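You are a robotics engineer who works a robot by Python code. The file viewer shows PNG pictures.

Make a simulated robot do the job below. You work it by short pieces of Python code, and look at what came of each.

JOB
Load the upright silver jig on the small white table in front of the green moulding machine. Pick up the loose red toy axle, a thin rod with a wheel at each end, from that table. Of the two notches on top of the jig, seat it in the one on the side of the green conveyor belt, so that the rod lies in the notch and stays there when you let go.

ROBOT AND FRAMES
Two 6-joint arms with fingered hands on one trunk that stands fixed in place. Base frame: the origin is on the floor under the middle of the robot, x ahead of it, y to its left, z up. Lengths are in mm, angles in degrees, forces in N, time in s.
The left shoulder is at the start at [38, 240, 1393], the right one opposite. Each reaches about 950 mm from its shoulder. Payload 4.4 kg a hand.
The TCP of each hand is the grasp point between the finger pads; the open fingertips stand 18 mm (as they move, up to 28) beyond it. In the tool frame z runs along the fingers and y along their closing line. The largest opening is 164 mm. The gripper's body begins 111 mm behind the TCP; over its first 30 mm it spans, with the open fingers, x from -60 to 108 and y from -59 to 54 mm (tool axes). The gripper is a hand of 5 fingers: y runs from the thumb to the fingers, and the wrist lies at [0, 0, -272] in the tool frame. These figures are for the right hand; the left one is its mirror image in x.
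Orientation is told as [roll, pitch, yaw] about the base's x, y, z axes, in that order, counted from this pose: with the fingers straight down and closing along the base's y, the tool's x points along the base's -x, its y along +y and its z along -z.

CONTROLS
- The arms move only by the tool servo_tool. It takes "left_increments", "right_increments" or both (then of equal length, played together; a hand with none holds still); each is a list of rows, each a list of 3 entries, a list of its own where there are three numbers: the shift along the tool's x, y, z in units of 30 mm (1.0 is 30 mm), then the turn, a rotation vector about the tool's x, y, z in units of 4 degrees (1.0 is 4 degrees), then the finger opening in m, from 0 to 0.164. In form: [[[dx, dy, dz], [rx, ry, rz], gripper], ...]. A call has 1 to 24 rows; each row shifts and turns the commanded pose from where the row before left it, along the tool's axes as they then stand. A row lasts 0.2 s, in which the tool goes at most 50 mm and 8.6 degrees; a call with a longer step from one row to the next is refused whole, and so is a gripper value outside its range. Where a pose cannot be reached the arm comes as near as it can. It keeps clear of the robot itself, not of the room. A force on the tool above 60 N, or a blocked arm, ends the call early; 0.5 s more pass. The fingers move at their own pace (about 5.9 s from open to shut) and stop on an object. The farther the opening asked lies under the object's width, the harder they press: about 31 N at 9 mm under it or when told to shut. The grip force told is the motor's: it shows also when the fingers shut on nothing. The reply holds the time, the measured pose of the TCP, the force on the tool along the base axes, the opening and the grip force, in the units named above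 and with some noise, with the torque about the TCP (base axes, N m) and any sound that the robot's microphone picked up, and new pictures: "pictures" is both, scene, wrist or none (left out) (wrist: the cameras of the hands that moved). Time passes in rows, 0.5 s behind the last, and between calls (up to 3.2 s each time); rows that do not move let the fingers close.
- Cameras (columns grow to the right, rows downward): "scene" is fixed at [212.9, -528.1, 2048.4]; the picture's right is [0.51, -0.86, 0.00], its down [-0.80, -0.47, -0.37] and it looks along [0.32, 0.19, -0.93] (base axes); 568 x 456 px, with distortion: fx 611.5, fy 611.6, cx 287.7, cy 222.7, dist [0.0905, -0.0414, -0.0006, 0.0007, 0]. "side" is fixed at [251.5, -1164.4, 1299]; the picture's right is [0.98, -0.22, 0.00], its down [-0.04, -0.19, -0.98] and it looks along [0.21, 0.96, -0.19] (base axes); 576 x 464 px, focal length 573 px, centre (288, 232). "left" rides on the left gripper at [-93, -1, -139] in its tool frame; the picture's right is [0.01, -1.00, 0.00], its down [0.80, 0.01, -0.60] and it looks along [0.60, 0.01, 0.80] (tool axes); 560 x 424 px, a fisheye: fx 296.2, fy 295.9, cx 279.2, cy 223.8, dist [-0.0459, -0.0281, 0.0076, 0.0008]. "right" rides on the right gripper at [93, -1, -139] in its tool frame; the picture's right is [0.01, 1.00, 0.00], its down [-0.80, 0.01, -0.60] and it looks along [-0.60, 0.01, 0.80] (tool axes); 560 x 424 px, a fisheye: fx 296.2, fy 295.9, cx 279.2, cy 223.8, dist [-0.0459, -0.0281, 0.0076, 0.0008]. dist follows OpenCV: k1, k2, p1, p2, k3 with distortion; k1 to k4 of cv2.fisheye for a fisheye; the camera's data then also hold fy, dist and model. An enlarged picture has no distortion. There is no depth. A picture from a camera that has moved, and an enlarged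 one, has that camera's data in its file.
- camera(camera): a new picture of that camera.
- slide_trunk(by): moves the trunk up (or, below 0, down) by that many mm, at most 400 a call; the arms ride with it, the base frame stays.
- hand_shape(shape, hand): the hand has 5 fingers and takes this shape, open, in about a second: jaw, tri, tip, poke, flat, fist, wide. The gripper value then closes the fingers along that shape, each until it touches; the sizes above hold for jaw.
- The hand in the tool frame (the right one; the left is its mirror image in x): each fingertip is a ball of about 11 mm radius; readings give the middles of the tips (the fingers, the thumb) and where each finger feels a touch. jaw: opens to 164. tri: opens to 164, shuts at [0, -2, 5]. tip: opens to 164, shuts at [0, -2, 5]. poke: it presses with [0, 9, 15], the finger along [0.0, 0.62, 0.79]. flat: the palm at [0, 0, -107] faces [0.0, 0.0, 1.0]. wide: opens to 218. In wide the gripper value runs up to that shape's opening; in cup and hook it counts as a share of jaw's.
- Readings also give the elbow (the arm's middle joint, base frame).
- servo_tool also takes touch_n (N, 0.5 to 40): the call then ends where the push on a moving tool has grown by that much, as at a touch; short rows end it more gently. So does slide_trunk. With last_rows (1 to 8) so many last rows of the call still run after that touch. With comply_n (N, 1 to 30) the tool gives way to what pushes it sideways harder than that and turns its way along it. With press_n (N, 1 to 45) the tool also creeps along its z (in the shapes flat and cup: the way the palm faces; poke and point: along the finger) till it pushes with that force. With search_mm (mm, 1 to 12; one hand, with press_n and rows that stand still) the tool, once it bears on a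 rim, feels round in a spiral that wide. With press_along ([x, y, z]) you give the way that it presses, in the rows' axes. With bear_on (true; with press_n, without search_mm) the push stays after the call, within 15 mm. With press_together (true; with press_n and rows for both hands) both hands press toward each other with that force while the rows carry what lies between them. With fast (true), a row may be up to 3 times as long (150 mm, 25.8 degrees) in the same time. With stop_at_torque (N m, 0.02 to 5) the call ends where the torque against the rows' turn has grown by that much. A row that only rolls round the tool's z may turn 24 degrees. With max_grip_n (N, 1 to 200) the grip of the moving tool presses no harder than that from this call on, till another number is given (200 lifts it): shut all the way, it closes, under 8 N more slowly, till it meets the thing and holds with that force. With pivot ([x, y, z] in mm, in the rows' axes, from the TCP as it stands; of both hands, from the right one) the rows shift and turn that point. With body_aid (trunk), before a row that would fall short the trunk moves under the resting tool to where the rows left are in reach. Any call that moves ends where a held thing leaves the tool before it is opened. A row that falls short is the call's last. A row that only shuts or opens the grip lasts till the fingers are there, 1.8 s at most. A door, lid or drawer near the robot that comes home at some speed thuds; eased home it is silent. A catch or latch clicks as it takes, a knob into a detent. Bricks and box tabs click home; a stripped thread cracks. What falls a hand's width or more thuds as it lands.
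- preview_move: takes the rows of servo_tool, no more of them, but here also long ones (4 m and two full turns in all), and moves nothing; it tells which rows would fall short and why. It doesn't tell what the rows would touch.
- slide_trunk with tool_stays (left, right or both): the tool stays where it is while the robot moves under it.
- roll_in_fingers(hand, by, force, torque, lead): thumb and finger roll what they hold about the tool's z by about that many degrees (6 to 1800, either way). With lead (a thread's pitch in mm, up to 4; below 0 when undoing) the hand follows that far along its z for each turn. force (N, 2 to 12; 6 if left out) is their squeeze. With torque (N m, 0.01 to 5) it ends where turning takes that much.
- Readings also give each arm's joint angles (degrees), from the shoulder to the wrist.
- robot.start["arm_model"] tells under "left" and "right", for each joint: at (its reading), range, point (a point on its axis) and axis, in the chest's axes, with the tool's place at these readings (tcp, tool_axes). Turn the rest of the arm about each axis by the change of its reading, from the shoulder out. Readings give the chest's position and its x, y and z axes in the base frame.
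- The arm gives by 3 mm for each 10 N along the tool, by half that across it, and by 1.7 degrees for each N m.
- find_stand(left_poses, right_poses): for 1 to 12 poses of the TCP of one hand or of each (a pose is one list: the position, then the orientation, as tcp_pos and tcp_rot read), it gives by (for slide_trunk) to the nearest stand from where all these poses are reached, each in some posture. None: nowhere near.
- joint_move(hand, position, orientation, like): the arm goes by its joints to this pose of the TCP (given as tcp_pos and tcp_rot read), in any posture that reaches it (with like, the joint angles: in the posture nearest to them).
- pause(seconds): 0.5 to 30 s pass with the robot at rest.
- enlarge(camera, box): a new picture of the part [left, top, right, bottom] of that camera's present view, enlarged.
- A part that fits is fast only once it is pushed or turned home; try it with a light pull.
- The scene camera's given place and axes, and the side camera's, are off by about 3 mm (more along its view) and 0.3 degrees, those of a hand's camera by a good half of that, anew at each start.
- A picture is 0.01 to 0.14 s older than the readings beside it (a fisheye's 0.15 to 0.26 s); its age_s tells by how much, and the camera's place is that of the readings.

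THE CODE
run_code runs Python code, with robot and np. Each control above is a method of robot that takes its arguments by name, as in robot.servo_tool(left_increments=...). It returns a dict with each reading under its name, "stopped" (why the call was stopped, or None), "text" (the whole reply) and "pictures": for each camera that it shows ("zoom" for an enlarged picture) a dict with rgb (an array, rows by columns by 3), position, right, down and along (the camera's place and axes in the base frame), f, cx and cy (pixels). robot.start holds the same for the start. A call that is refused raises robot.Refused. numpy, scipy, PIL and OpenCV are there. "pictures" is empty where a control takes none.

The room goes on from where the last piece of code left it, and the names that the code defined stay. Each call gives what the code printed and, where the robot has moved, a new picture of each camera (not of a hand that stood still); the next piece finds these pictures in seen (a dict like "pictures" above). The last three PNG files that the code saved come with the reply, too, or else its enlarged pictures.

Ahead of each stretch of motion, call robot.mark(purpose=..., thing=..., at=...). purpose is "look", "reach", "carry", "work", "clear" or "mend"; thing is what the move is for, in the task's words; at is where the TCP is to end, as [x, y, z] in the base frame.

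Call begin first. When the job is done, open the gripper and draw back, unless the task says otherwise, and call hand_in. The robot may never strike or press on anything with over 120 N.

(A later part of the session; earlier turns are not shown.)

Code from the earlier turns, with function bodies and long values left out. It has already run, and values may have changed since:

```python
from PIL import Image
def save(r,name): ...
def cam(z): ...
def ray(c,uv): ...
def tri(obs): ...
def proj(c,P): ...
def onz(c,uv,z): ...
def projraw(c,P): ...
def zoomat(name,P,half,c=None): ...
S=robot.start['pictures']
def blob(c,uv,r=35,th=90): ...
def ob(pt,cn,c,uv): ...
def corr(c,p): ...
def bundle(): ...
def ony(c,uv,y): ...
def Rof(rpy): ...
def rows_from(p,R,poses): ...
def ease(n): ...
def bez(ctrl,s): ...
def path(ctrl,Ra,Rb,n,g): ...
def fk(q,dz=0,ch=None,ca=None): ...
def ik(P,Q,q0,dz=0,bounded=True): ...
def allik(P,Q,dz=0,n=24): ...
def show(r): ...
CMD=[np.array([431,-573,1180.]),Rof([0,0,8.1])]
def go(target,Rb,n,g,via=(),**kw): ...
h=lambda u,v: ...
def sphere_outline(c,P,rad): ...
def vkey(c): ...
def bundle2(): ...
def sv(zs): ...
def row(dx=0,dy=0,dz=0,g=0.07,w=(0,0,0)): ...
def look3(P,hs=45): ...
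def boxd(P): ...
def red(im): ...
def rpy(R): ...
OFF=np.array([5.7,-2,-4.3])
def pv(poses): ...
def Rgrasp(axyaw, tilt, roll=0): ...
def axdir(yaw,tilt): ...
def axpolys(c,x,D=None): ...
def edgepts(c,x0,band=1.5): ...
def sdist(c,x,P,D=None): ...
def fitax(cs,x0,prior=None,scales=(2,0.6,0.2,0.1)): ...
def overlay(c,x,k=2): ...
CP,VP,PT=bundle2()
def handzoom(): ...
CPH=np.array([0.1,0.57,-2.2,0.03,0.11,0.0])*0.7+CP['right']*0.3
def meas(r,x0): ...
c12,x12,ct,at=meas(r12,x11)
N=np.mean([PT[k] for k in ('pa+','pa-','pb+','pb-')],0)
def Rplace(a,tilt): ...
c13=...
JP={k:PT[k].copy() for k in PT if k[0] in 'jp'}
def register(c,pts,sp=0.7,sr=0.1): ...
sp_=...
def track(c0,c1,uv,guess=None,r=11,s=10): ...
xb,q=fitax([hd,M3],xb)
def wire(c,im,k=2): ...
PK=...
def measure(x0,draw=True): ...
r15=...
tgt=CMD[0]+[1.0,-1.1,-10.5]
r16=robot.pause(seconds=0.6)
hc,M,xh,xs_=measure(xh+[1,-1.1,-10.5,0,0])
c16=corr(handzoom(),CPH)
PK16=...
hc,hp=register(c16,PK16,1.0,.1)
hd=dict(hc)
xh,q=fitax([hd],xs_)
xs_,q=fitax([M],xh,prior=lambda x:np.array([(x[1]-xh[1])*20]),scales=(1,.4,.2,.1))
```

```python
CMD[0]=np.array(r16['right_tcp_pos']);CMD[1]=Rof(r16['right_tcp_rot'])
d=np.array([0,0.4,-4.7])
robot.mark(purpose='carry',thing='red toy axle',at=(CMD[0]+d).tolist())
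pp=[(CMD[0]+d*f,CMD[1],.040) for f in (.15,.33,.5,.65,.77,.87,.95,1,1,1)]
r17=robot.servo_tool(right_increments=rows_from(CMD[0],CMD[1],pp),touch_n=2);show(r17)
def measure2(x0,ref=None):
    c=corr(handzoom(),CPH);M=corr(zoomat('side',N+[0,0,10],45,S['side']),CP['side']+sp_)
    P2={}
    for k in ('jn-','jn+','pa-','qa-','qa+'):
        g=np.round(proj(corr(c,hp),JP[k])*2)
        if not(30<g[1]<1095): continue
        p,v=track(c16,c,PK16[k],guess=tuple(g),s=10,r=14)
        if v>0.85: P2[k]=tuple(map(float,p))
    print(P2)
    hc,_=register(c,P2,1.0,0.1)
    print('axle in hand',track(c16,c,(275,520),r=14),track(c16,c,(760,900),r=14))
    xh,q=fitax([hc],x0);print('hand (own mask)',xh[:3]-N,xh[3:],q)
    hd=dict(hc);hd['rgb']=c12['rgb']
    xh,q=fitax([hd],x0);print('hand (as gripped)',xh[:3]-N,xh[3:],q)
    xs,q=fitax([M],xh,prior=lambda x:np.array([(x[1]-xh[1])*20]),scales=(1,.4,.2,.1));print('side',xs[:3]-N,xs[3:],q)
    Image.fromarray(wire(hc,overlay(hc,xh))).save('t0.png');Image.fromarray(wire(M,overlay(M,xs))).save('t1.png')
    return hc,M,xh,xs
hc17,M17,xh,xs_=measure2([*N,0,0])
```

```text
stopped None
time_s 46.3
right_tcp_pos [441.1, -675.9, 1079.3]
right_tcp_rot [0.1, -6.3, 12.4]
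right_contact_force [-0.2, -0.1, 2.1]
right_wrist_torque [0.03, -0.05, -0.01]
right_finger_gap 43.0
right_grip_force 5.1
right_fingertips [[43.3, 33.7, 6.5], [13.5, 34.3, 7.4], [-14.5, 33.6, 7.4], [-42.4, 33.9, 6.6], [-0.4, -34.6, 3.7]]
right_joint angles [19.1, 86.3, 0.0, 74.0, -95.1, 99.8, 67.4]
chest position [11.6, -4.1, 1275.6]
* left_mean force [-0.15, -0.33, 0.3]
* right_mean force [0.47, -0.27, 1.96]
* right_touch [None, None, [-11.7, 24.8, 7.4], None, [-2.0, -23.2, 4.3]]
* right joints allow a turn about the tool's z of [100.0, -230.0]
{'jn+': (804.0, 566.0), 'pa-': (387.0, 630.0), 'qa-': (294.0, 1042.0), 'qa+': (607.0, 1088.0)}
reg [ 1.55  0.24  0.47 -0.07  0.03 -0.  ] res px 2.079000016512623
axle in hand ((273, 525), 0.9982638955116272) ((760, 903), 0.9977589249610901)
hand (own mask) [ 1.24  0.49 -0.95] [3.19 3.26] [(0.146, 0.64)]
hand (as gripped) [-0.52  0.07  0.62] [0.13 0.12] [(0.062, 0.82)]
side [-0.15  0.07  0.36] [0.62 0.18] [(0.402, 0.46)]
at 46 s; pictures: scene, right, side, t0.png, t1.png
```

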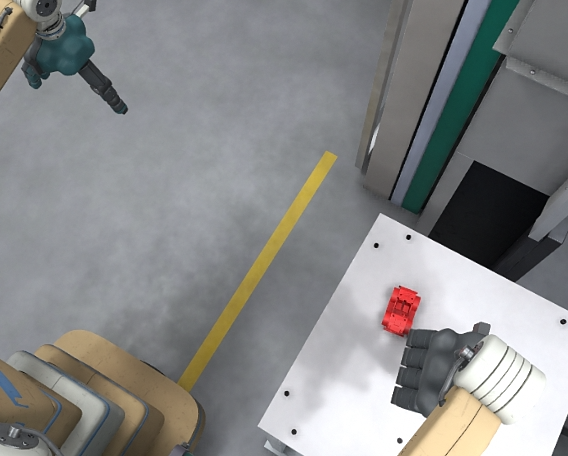

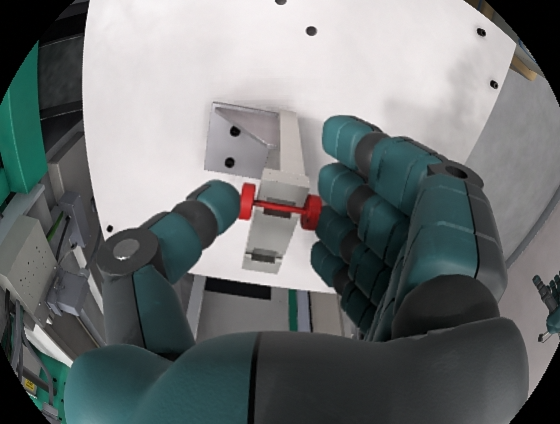

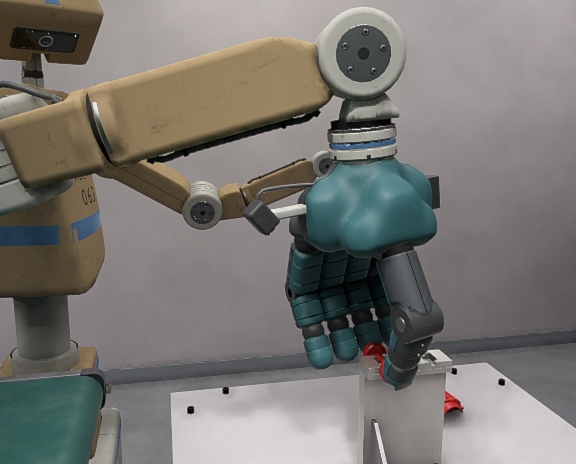

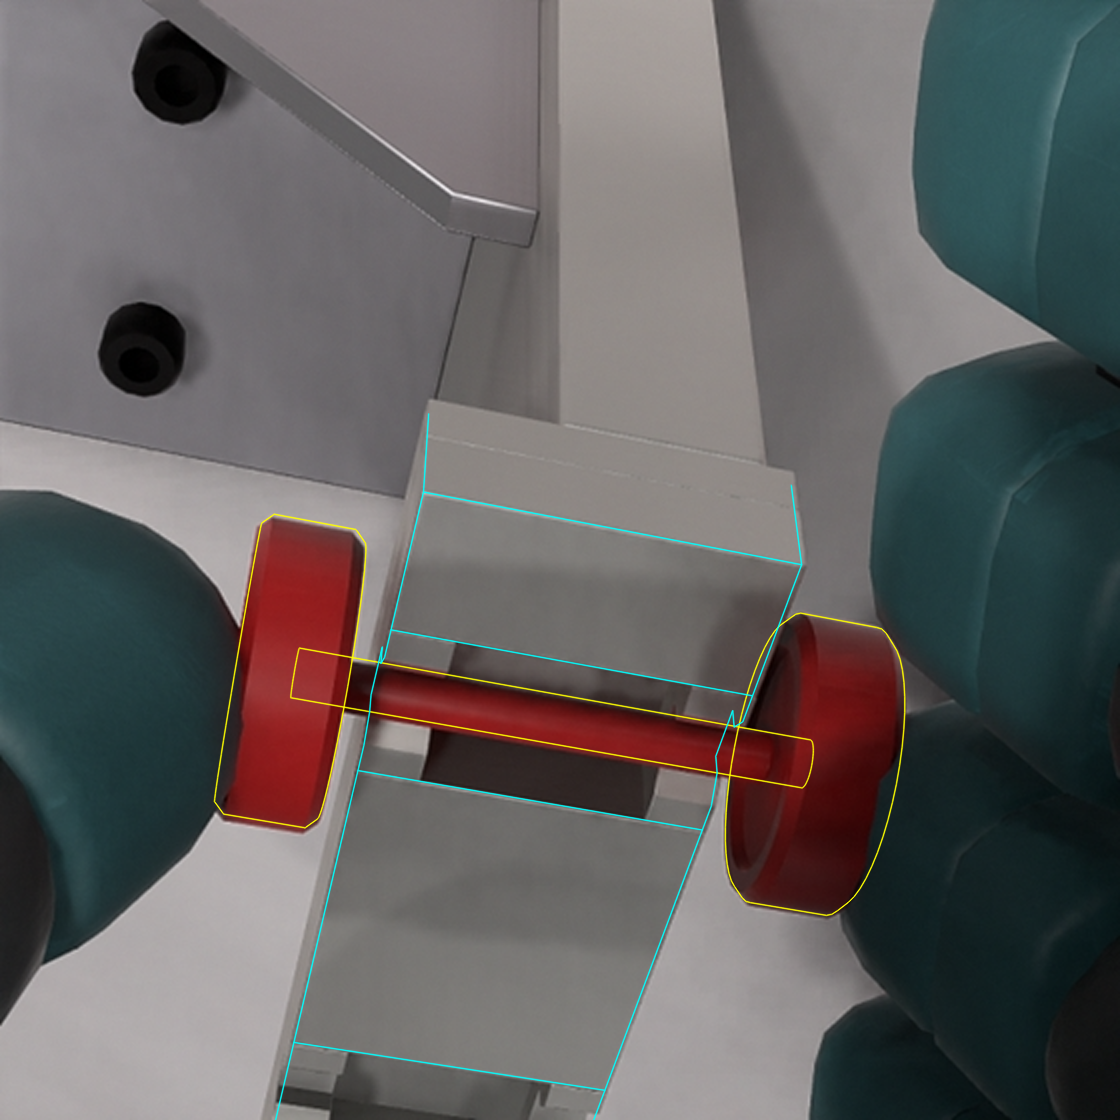

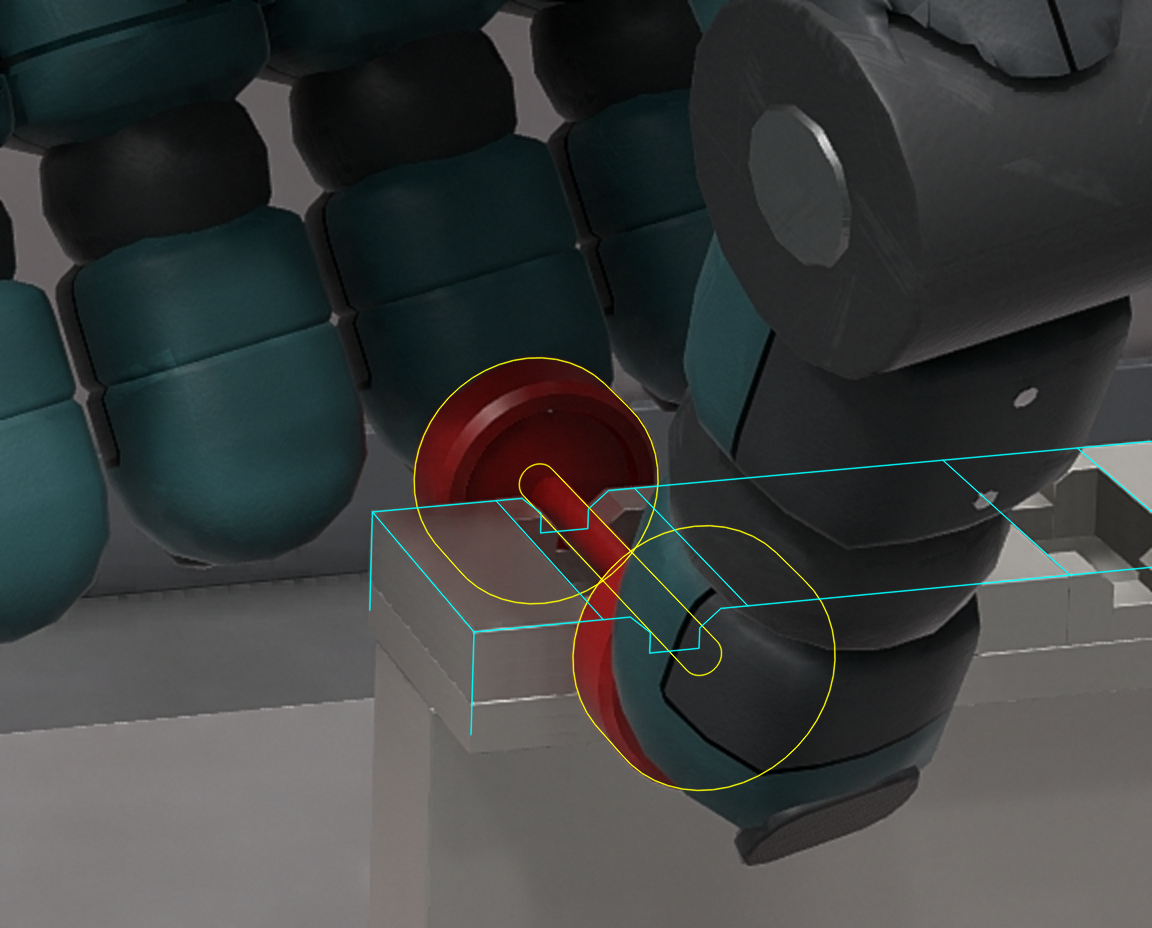

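```python
robot.mark(purpose='clear',thing='red toy axle',at=r17['right_tcp_pos'])
r18=robot.servo_tool(right_increments=[row(g=g) for g in (.047,.051,.058,.066)]);show(r18)
c18=handzoom();M18=zoomat('side',N+[0,0,10],45,S['side']);sv((c18,M18))
```

```text
stopped None
time_s 48.7
right_tcp_pos [441.0, -675.5, 1079.5]
right_tcp_rot [0.2, -6.3, 12.4]
right_contact_force [-0.7, 0.0, -0.7]
right_wrist_torque [0.02, 0.03, -0.02]
right_finger_gap 63.9
right_grip_force 0.1
right_fingertips [[43.2, 42.3, 7.9], [14.1, 42.4, 7.0], [-13.5, 43.1, 7.6], [-42.8, 42.8, 6.9], [-0.1, -47.0, 2.5]]
right_joint angles [19.1, 86.3, 0.0, 74.1, -95.1, 99.8, 67.4]
chest position [11.7, -4.3, 1275.6]
* left_mean force [0.07, -0.06, -0.04]
* right_mean force [-0.02, -0.02, 0.4]
* right joints allow a turn about the tool's z of [100.0, -230.0]
at 49 s; pictures: scene, right, side, t0.png, t1.png
```

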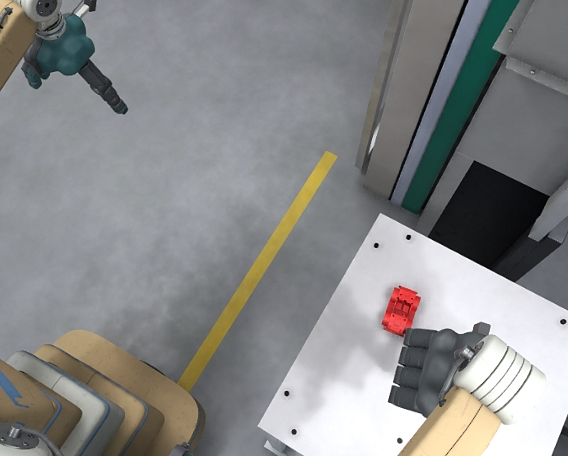

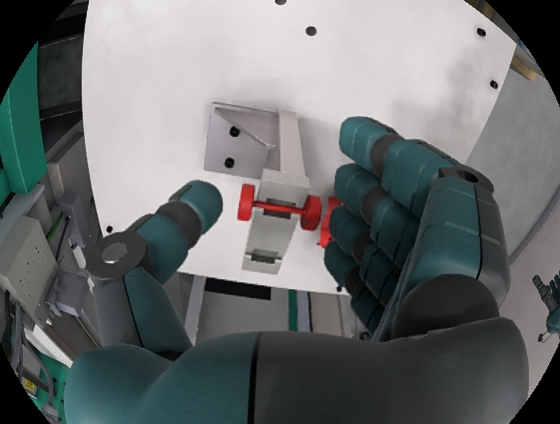

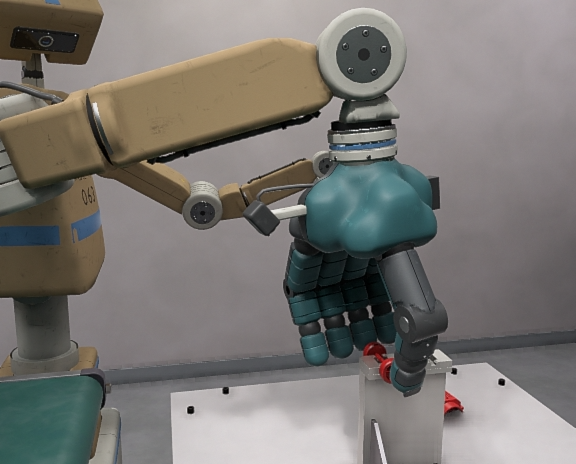

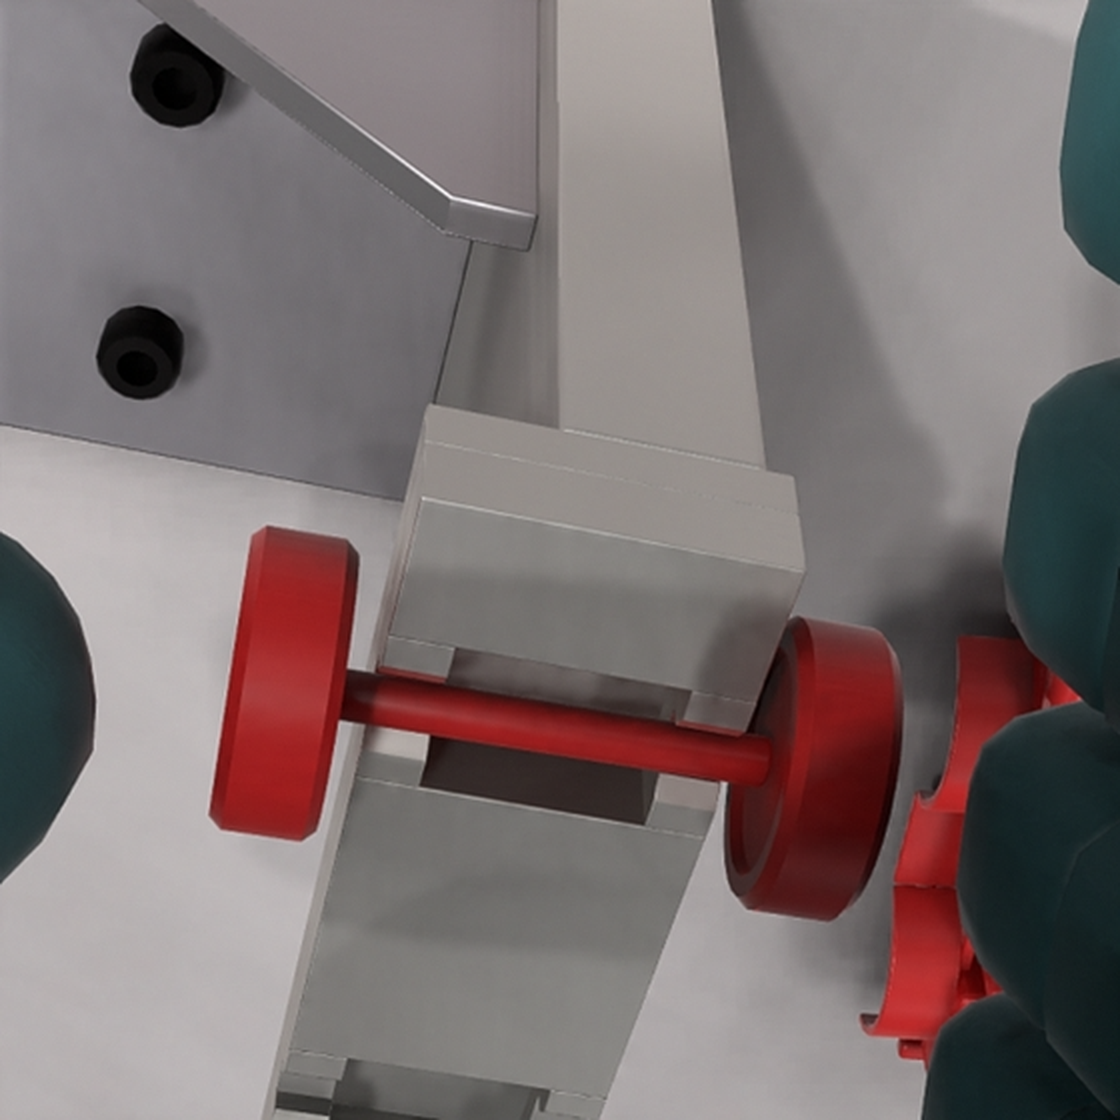

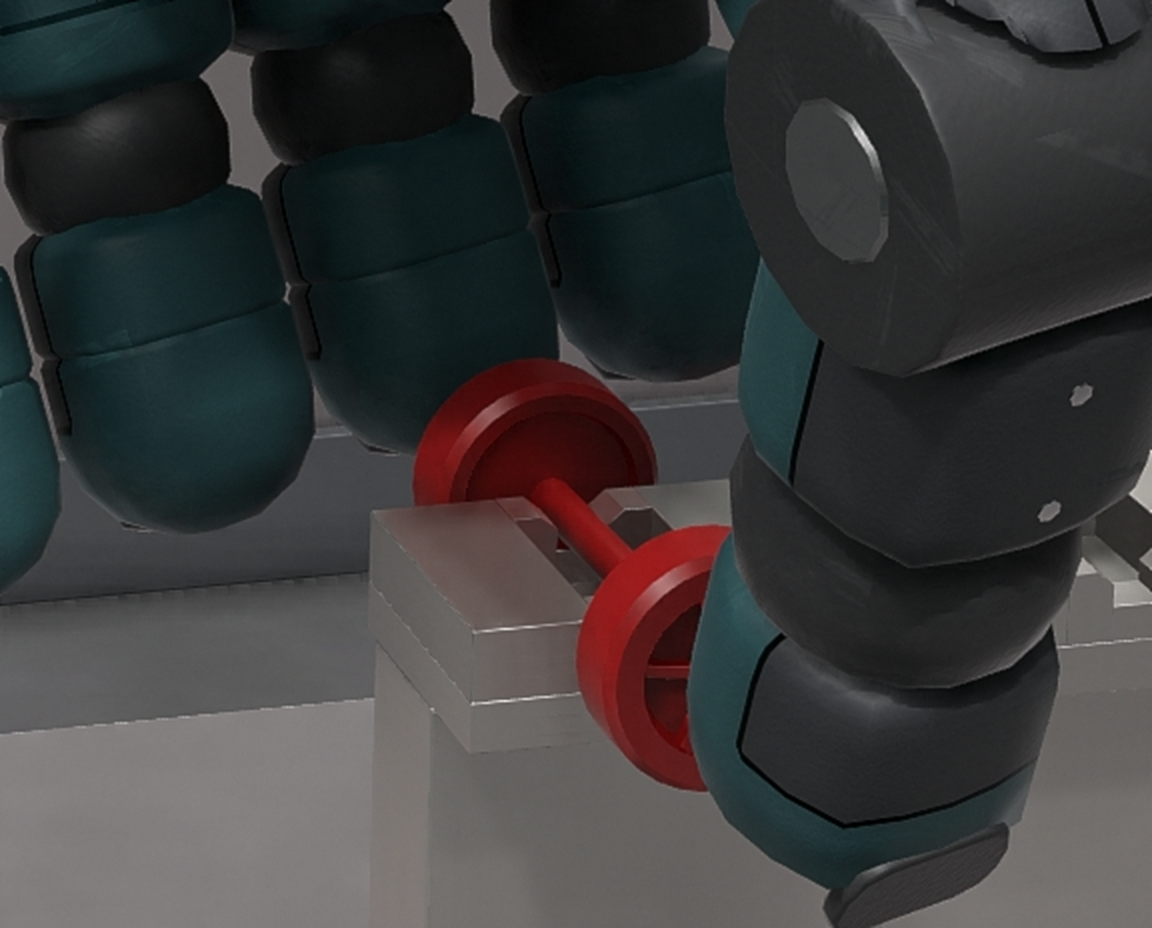

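```python
CMD[0]=np.array(r18['right_tcp_pos']);CMD[1]=Rof(r18['right_tcp_rot'])
END=np.array([432,-672,1210.]);via=[CMD[0]+[0,0,80]]
t=pv(path([CMD[0],*via,END],CMD[1],CMD[1],12,.12));print(t)
if 'fall short' not in t:
    robot.mark(purpose='clear',thing='red toy axle',at=END.tolist())
    r19=go(END,CMD[1],12,.12,via=via)
    robot.pause(seconds=1.0)
    Mf=corr(zoomat('side',N+[0,0,10],45,S['side']),CP['side']+sp_);cf=zoomat('right',N+[15,0,0],50)
    xs,q=fitax([Mf],[*N,0,0],prior=lambda x:np.array([(x[1]-N[1]+.2)*20]),scales=(1,.4,.2,.1));print('side',xs[:3]-N,xs[3:],q)
    print(track(M18,Mf,(500,420),r=25))
    sv((cf,Mf))
```

```text
right hand would fall short: row 11 (row 11: joint 5 at its end (1 is at the shoulder); short by 9.0 mm and 1.0 degrees; another posture of the arm reaches the last pose; with body_aid the robot looks for a place from which the rows are in reach)
at 49 s; pictures: scene, side
```

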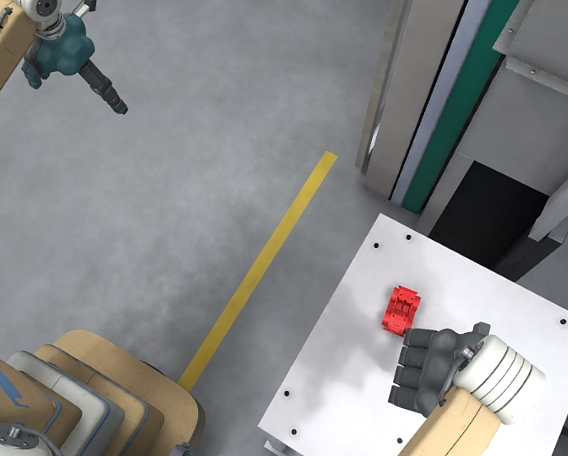

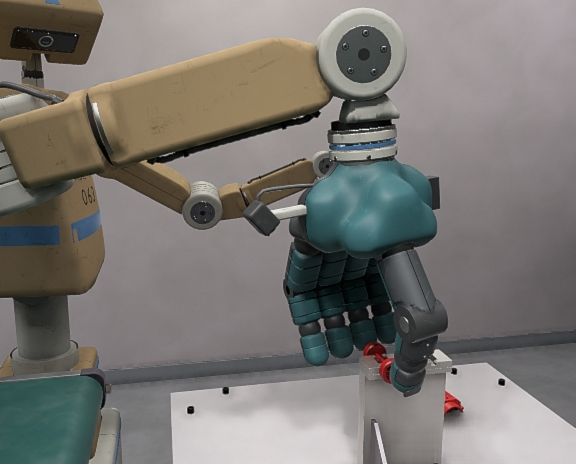

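```python
END=np.array([432,-672,1205.]);RE=Rof([0.2,-10,12.4])
print(ik(END-OFF,RE,r18['right_joint angles'],-109))
t=pv(path([CMD[0],*via,END],CMD[1],RE,12,.12));print(t)
if 'fall short' not in t:
    robot.mark(purpose='clear',thing='red toy axle',at=END.tolist())
    r19=go(END,RE,12,.12,via=via)
    robot.pause(seconds=1.0)
    Mf=corr(zoomat('side',N+[0,0,10],45,S['side']),CP['side']+sp_);cf=zoomat('right',N+[15,0,0],50)
    xs,q=fitax([Mf],[*N,0,0],prior=lambda x:np.array([(x[1]-N[1]+.2)*20]),scales=(1,.4,.2,.1));print('side',xs[:3]-N,xs[3:],q)
    print(track(M18,Mf,(500,420),r=25))
    sv((cf,Mf))
    car=robot.camera(camera='scene')['pictures']['scene']
    for c in (S['scene'],car):
        m=red(c['rgb'])[280:345,375:430];ys,xs2=np.nonzero(m);w,v=np.linalg.eigh(np.cov(xs2,ys));print('car px',xs2.mean(),ys.mean(),len(ys),np.degrees(np.arctan(v[0,1]/v[1,1])))
```

```text
(array([ 32.47,  91.27,   0.  ,  69.31, -93.25, 111.02,  66.27]), np.float64(4.731494782201571e-13))
every row is in reach
stopped None
time_s 52.1
right_tcp_pos [431.8, -672.0, 1206.1]
right_tcp_rot [-0.1, -10.0, 12.6]
right_contact_force [0.5, 0.5, -0.3]
right_wrist_torque [0.02, 0.01, -0.01]
right_finger_gap 119.9
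right_grip_force 0.0
right_fingertips [[42.1, 71.8, 5.6], [14.1, 70.7, 5.6], [-14.2, 71.4, 5.7], [-43.5, 70.8, 5.3], [0.5, -73.8, 3.9]]
right_joint angles [29.3, 94.4, 0.0, 71.0, -89.1, 108.1, 67.0]
chest position [11.6, -4.3, 1275.6]
* right joints allow a turn about the tool's z of [100.0, -230.0]
side [-0.12 -0.2   0.51] [1.25 0.04] [(0.079, 0.74)]
((501, 419), 0.6542811989784241)
car px 26.51466049382716 31.770061728395063 1296 -21.993746779951625
car px 25.213483146067414 30.324237560192618 1246 -20.134739787937573
at 53 s; pictures: scene, right, side, t0.png, t1.png
```

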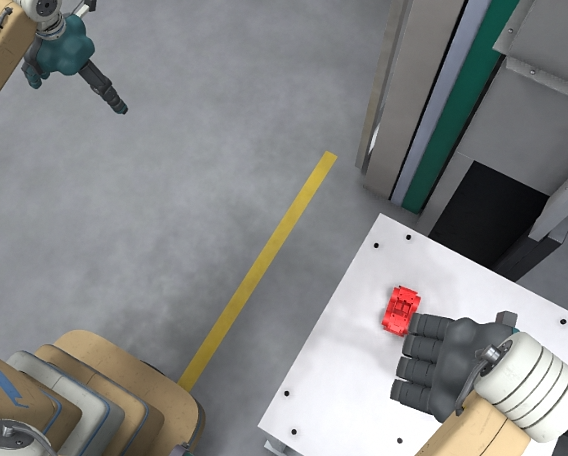

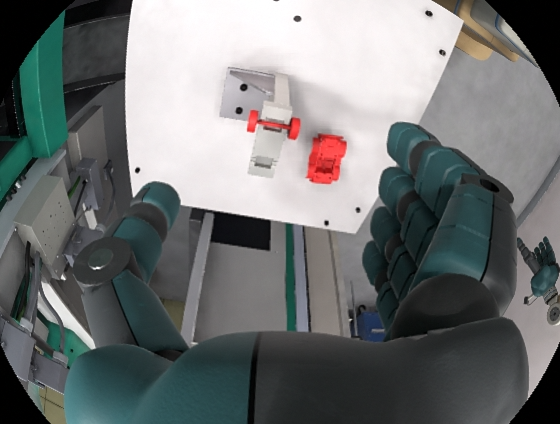

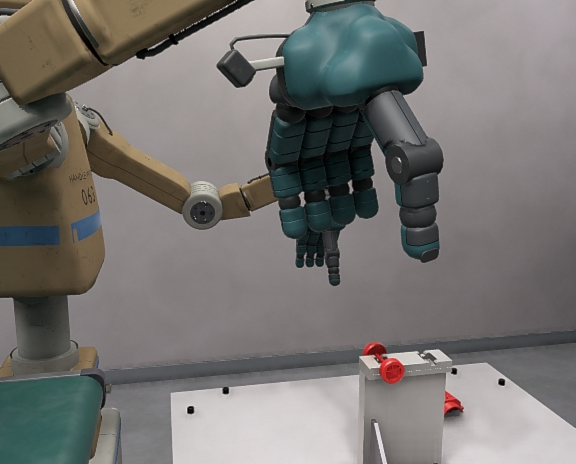

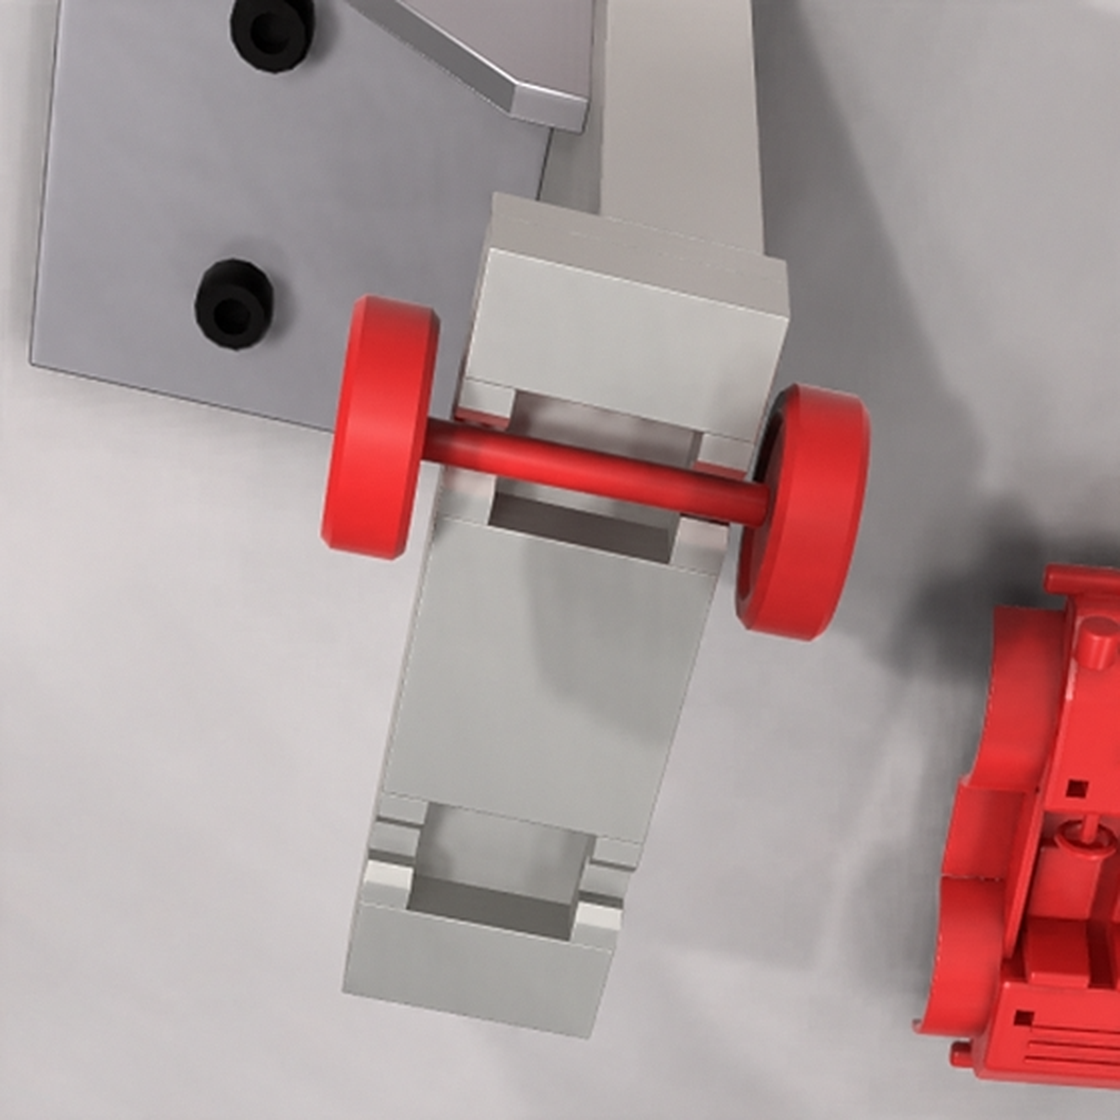

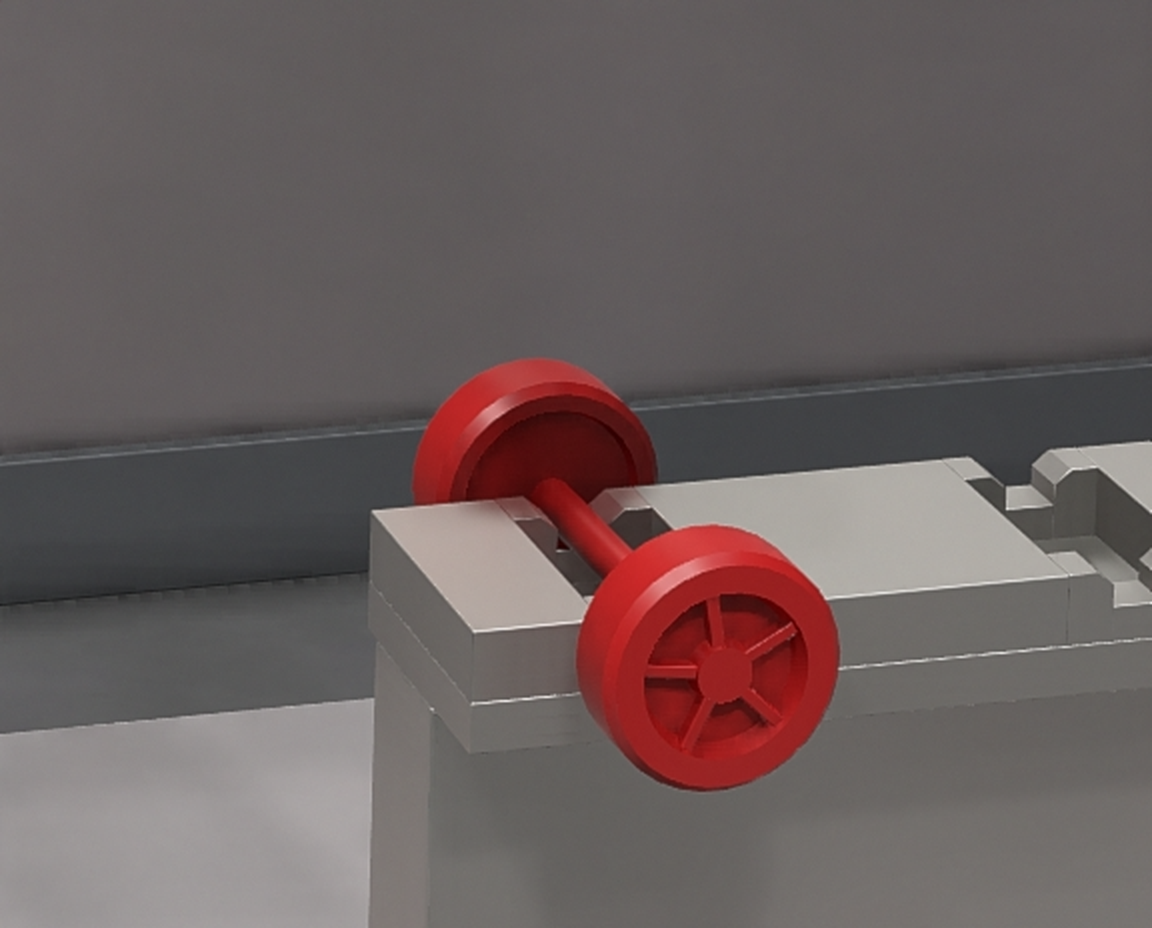

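Request:
hand_in()

```text
Handed in.
```

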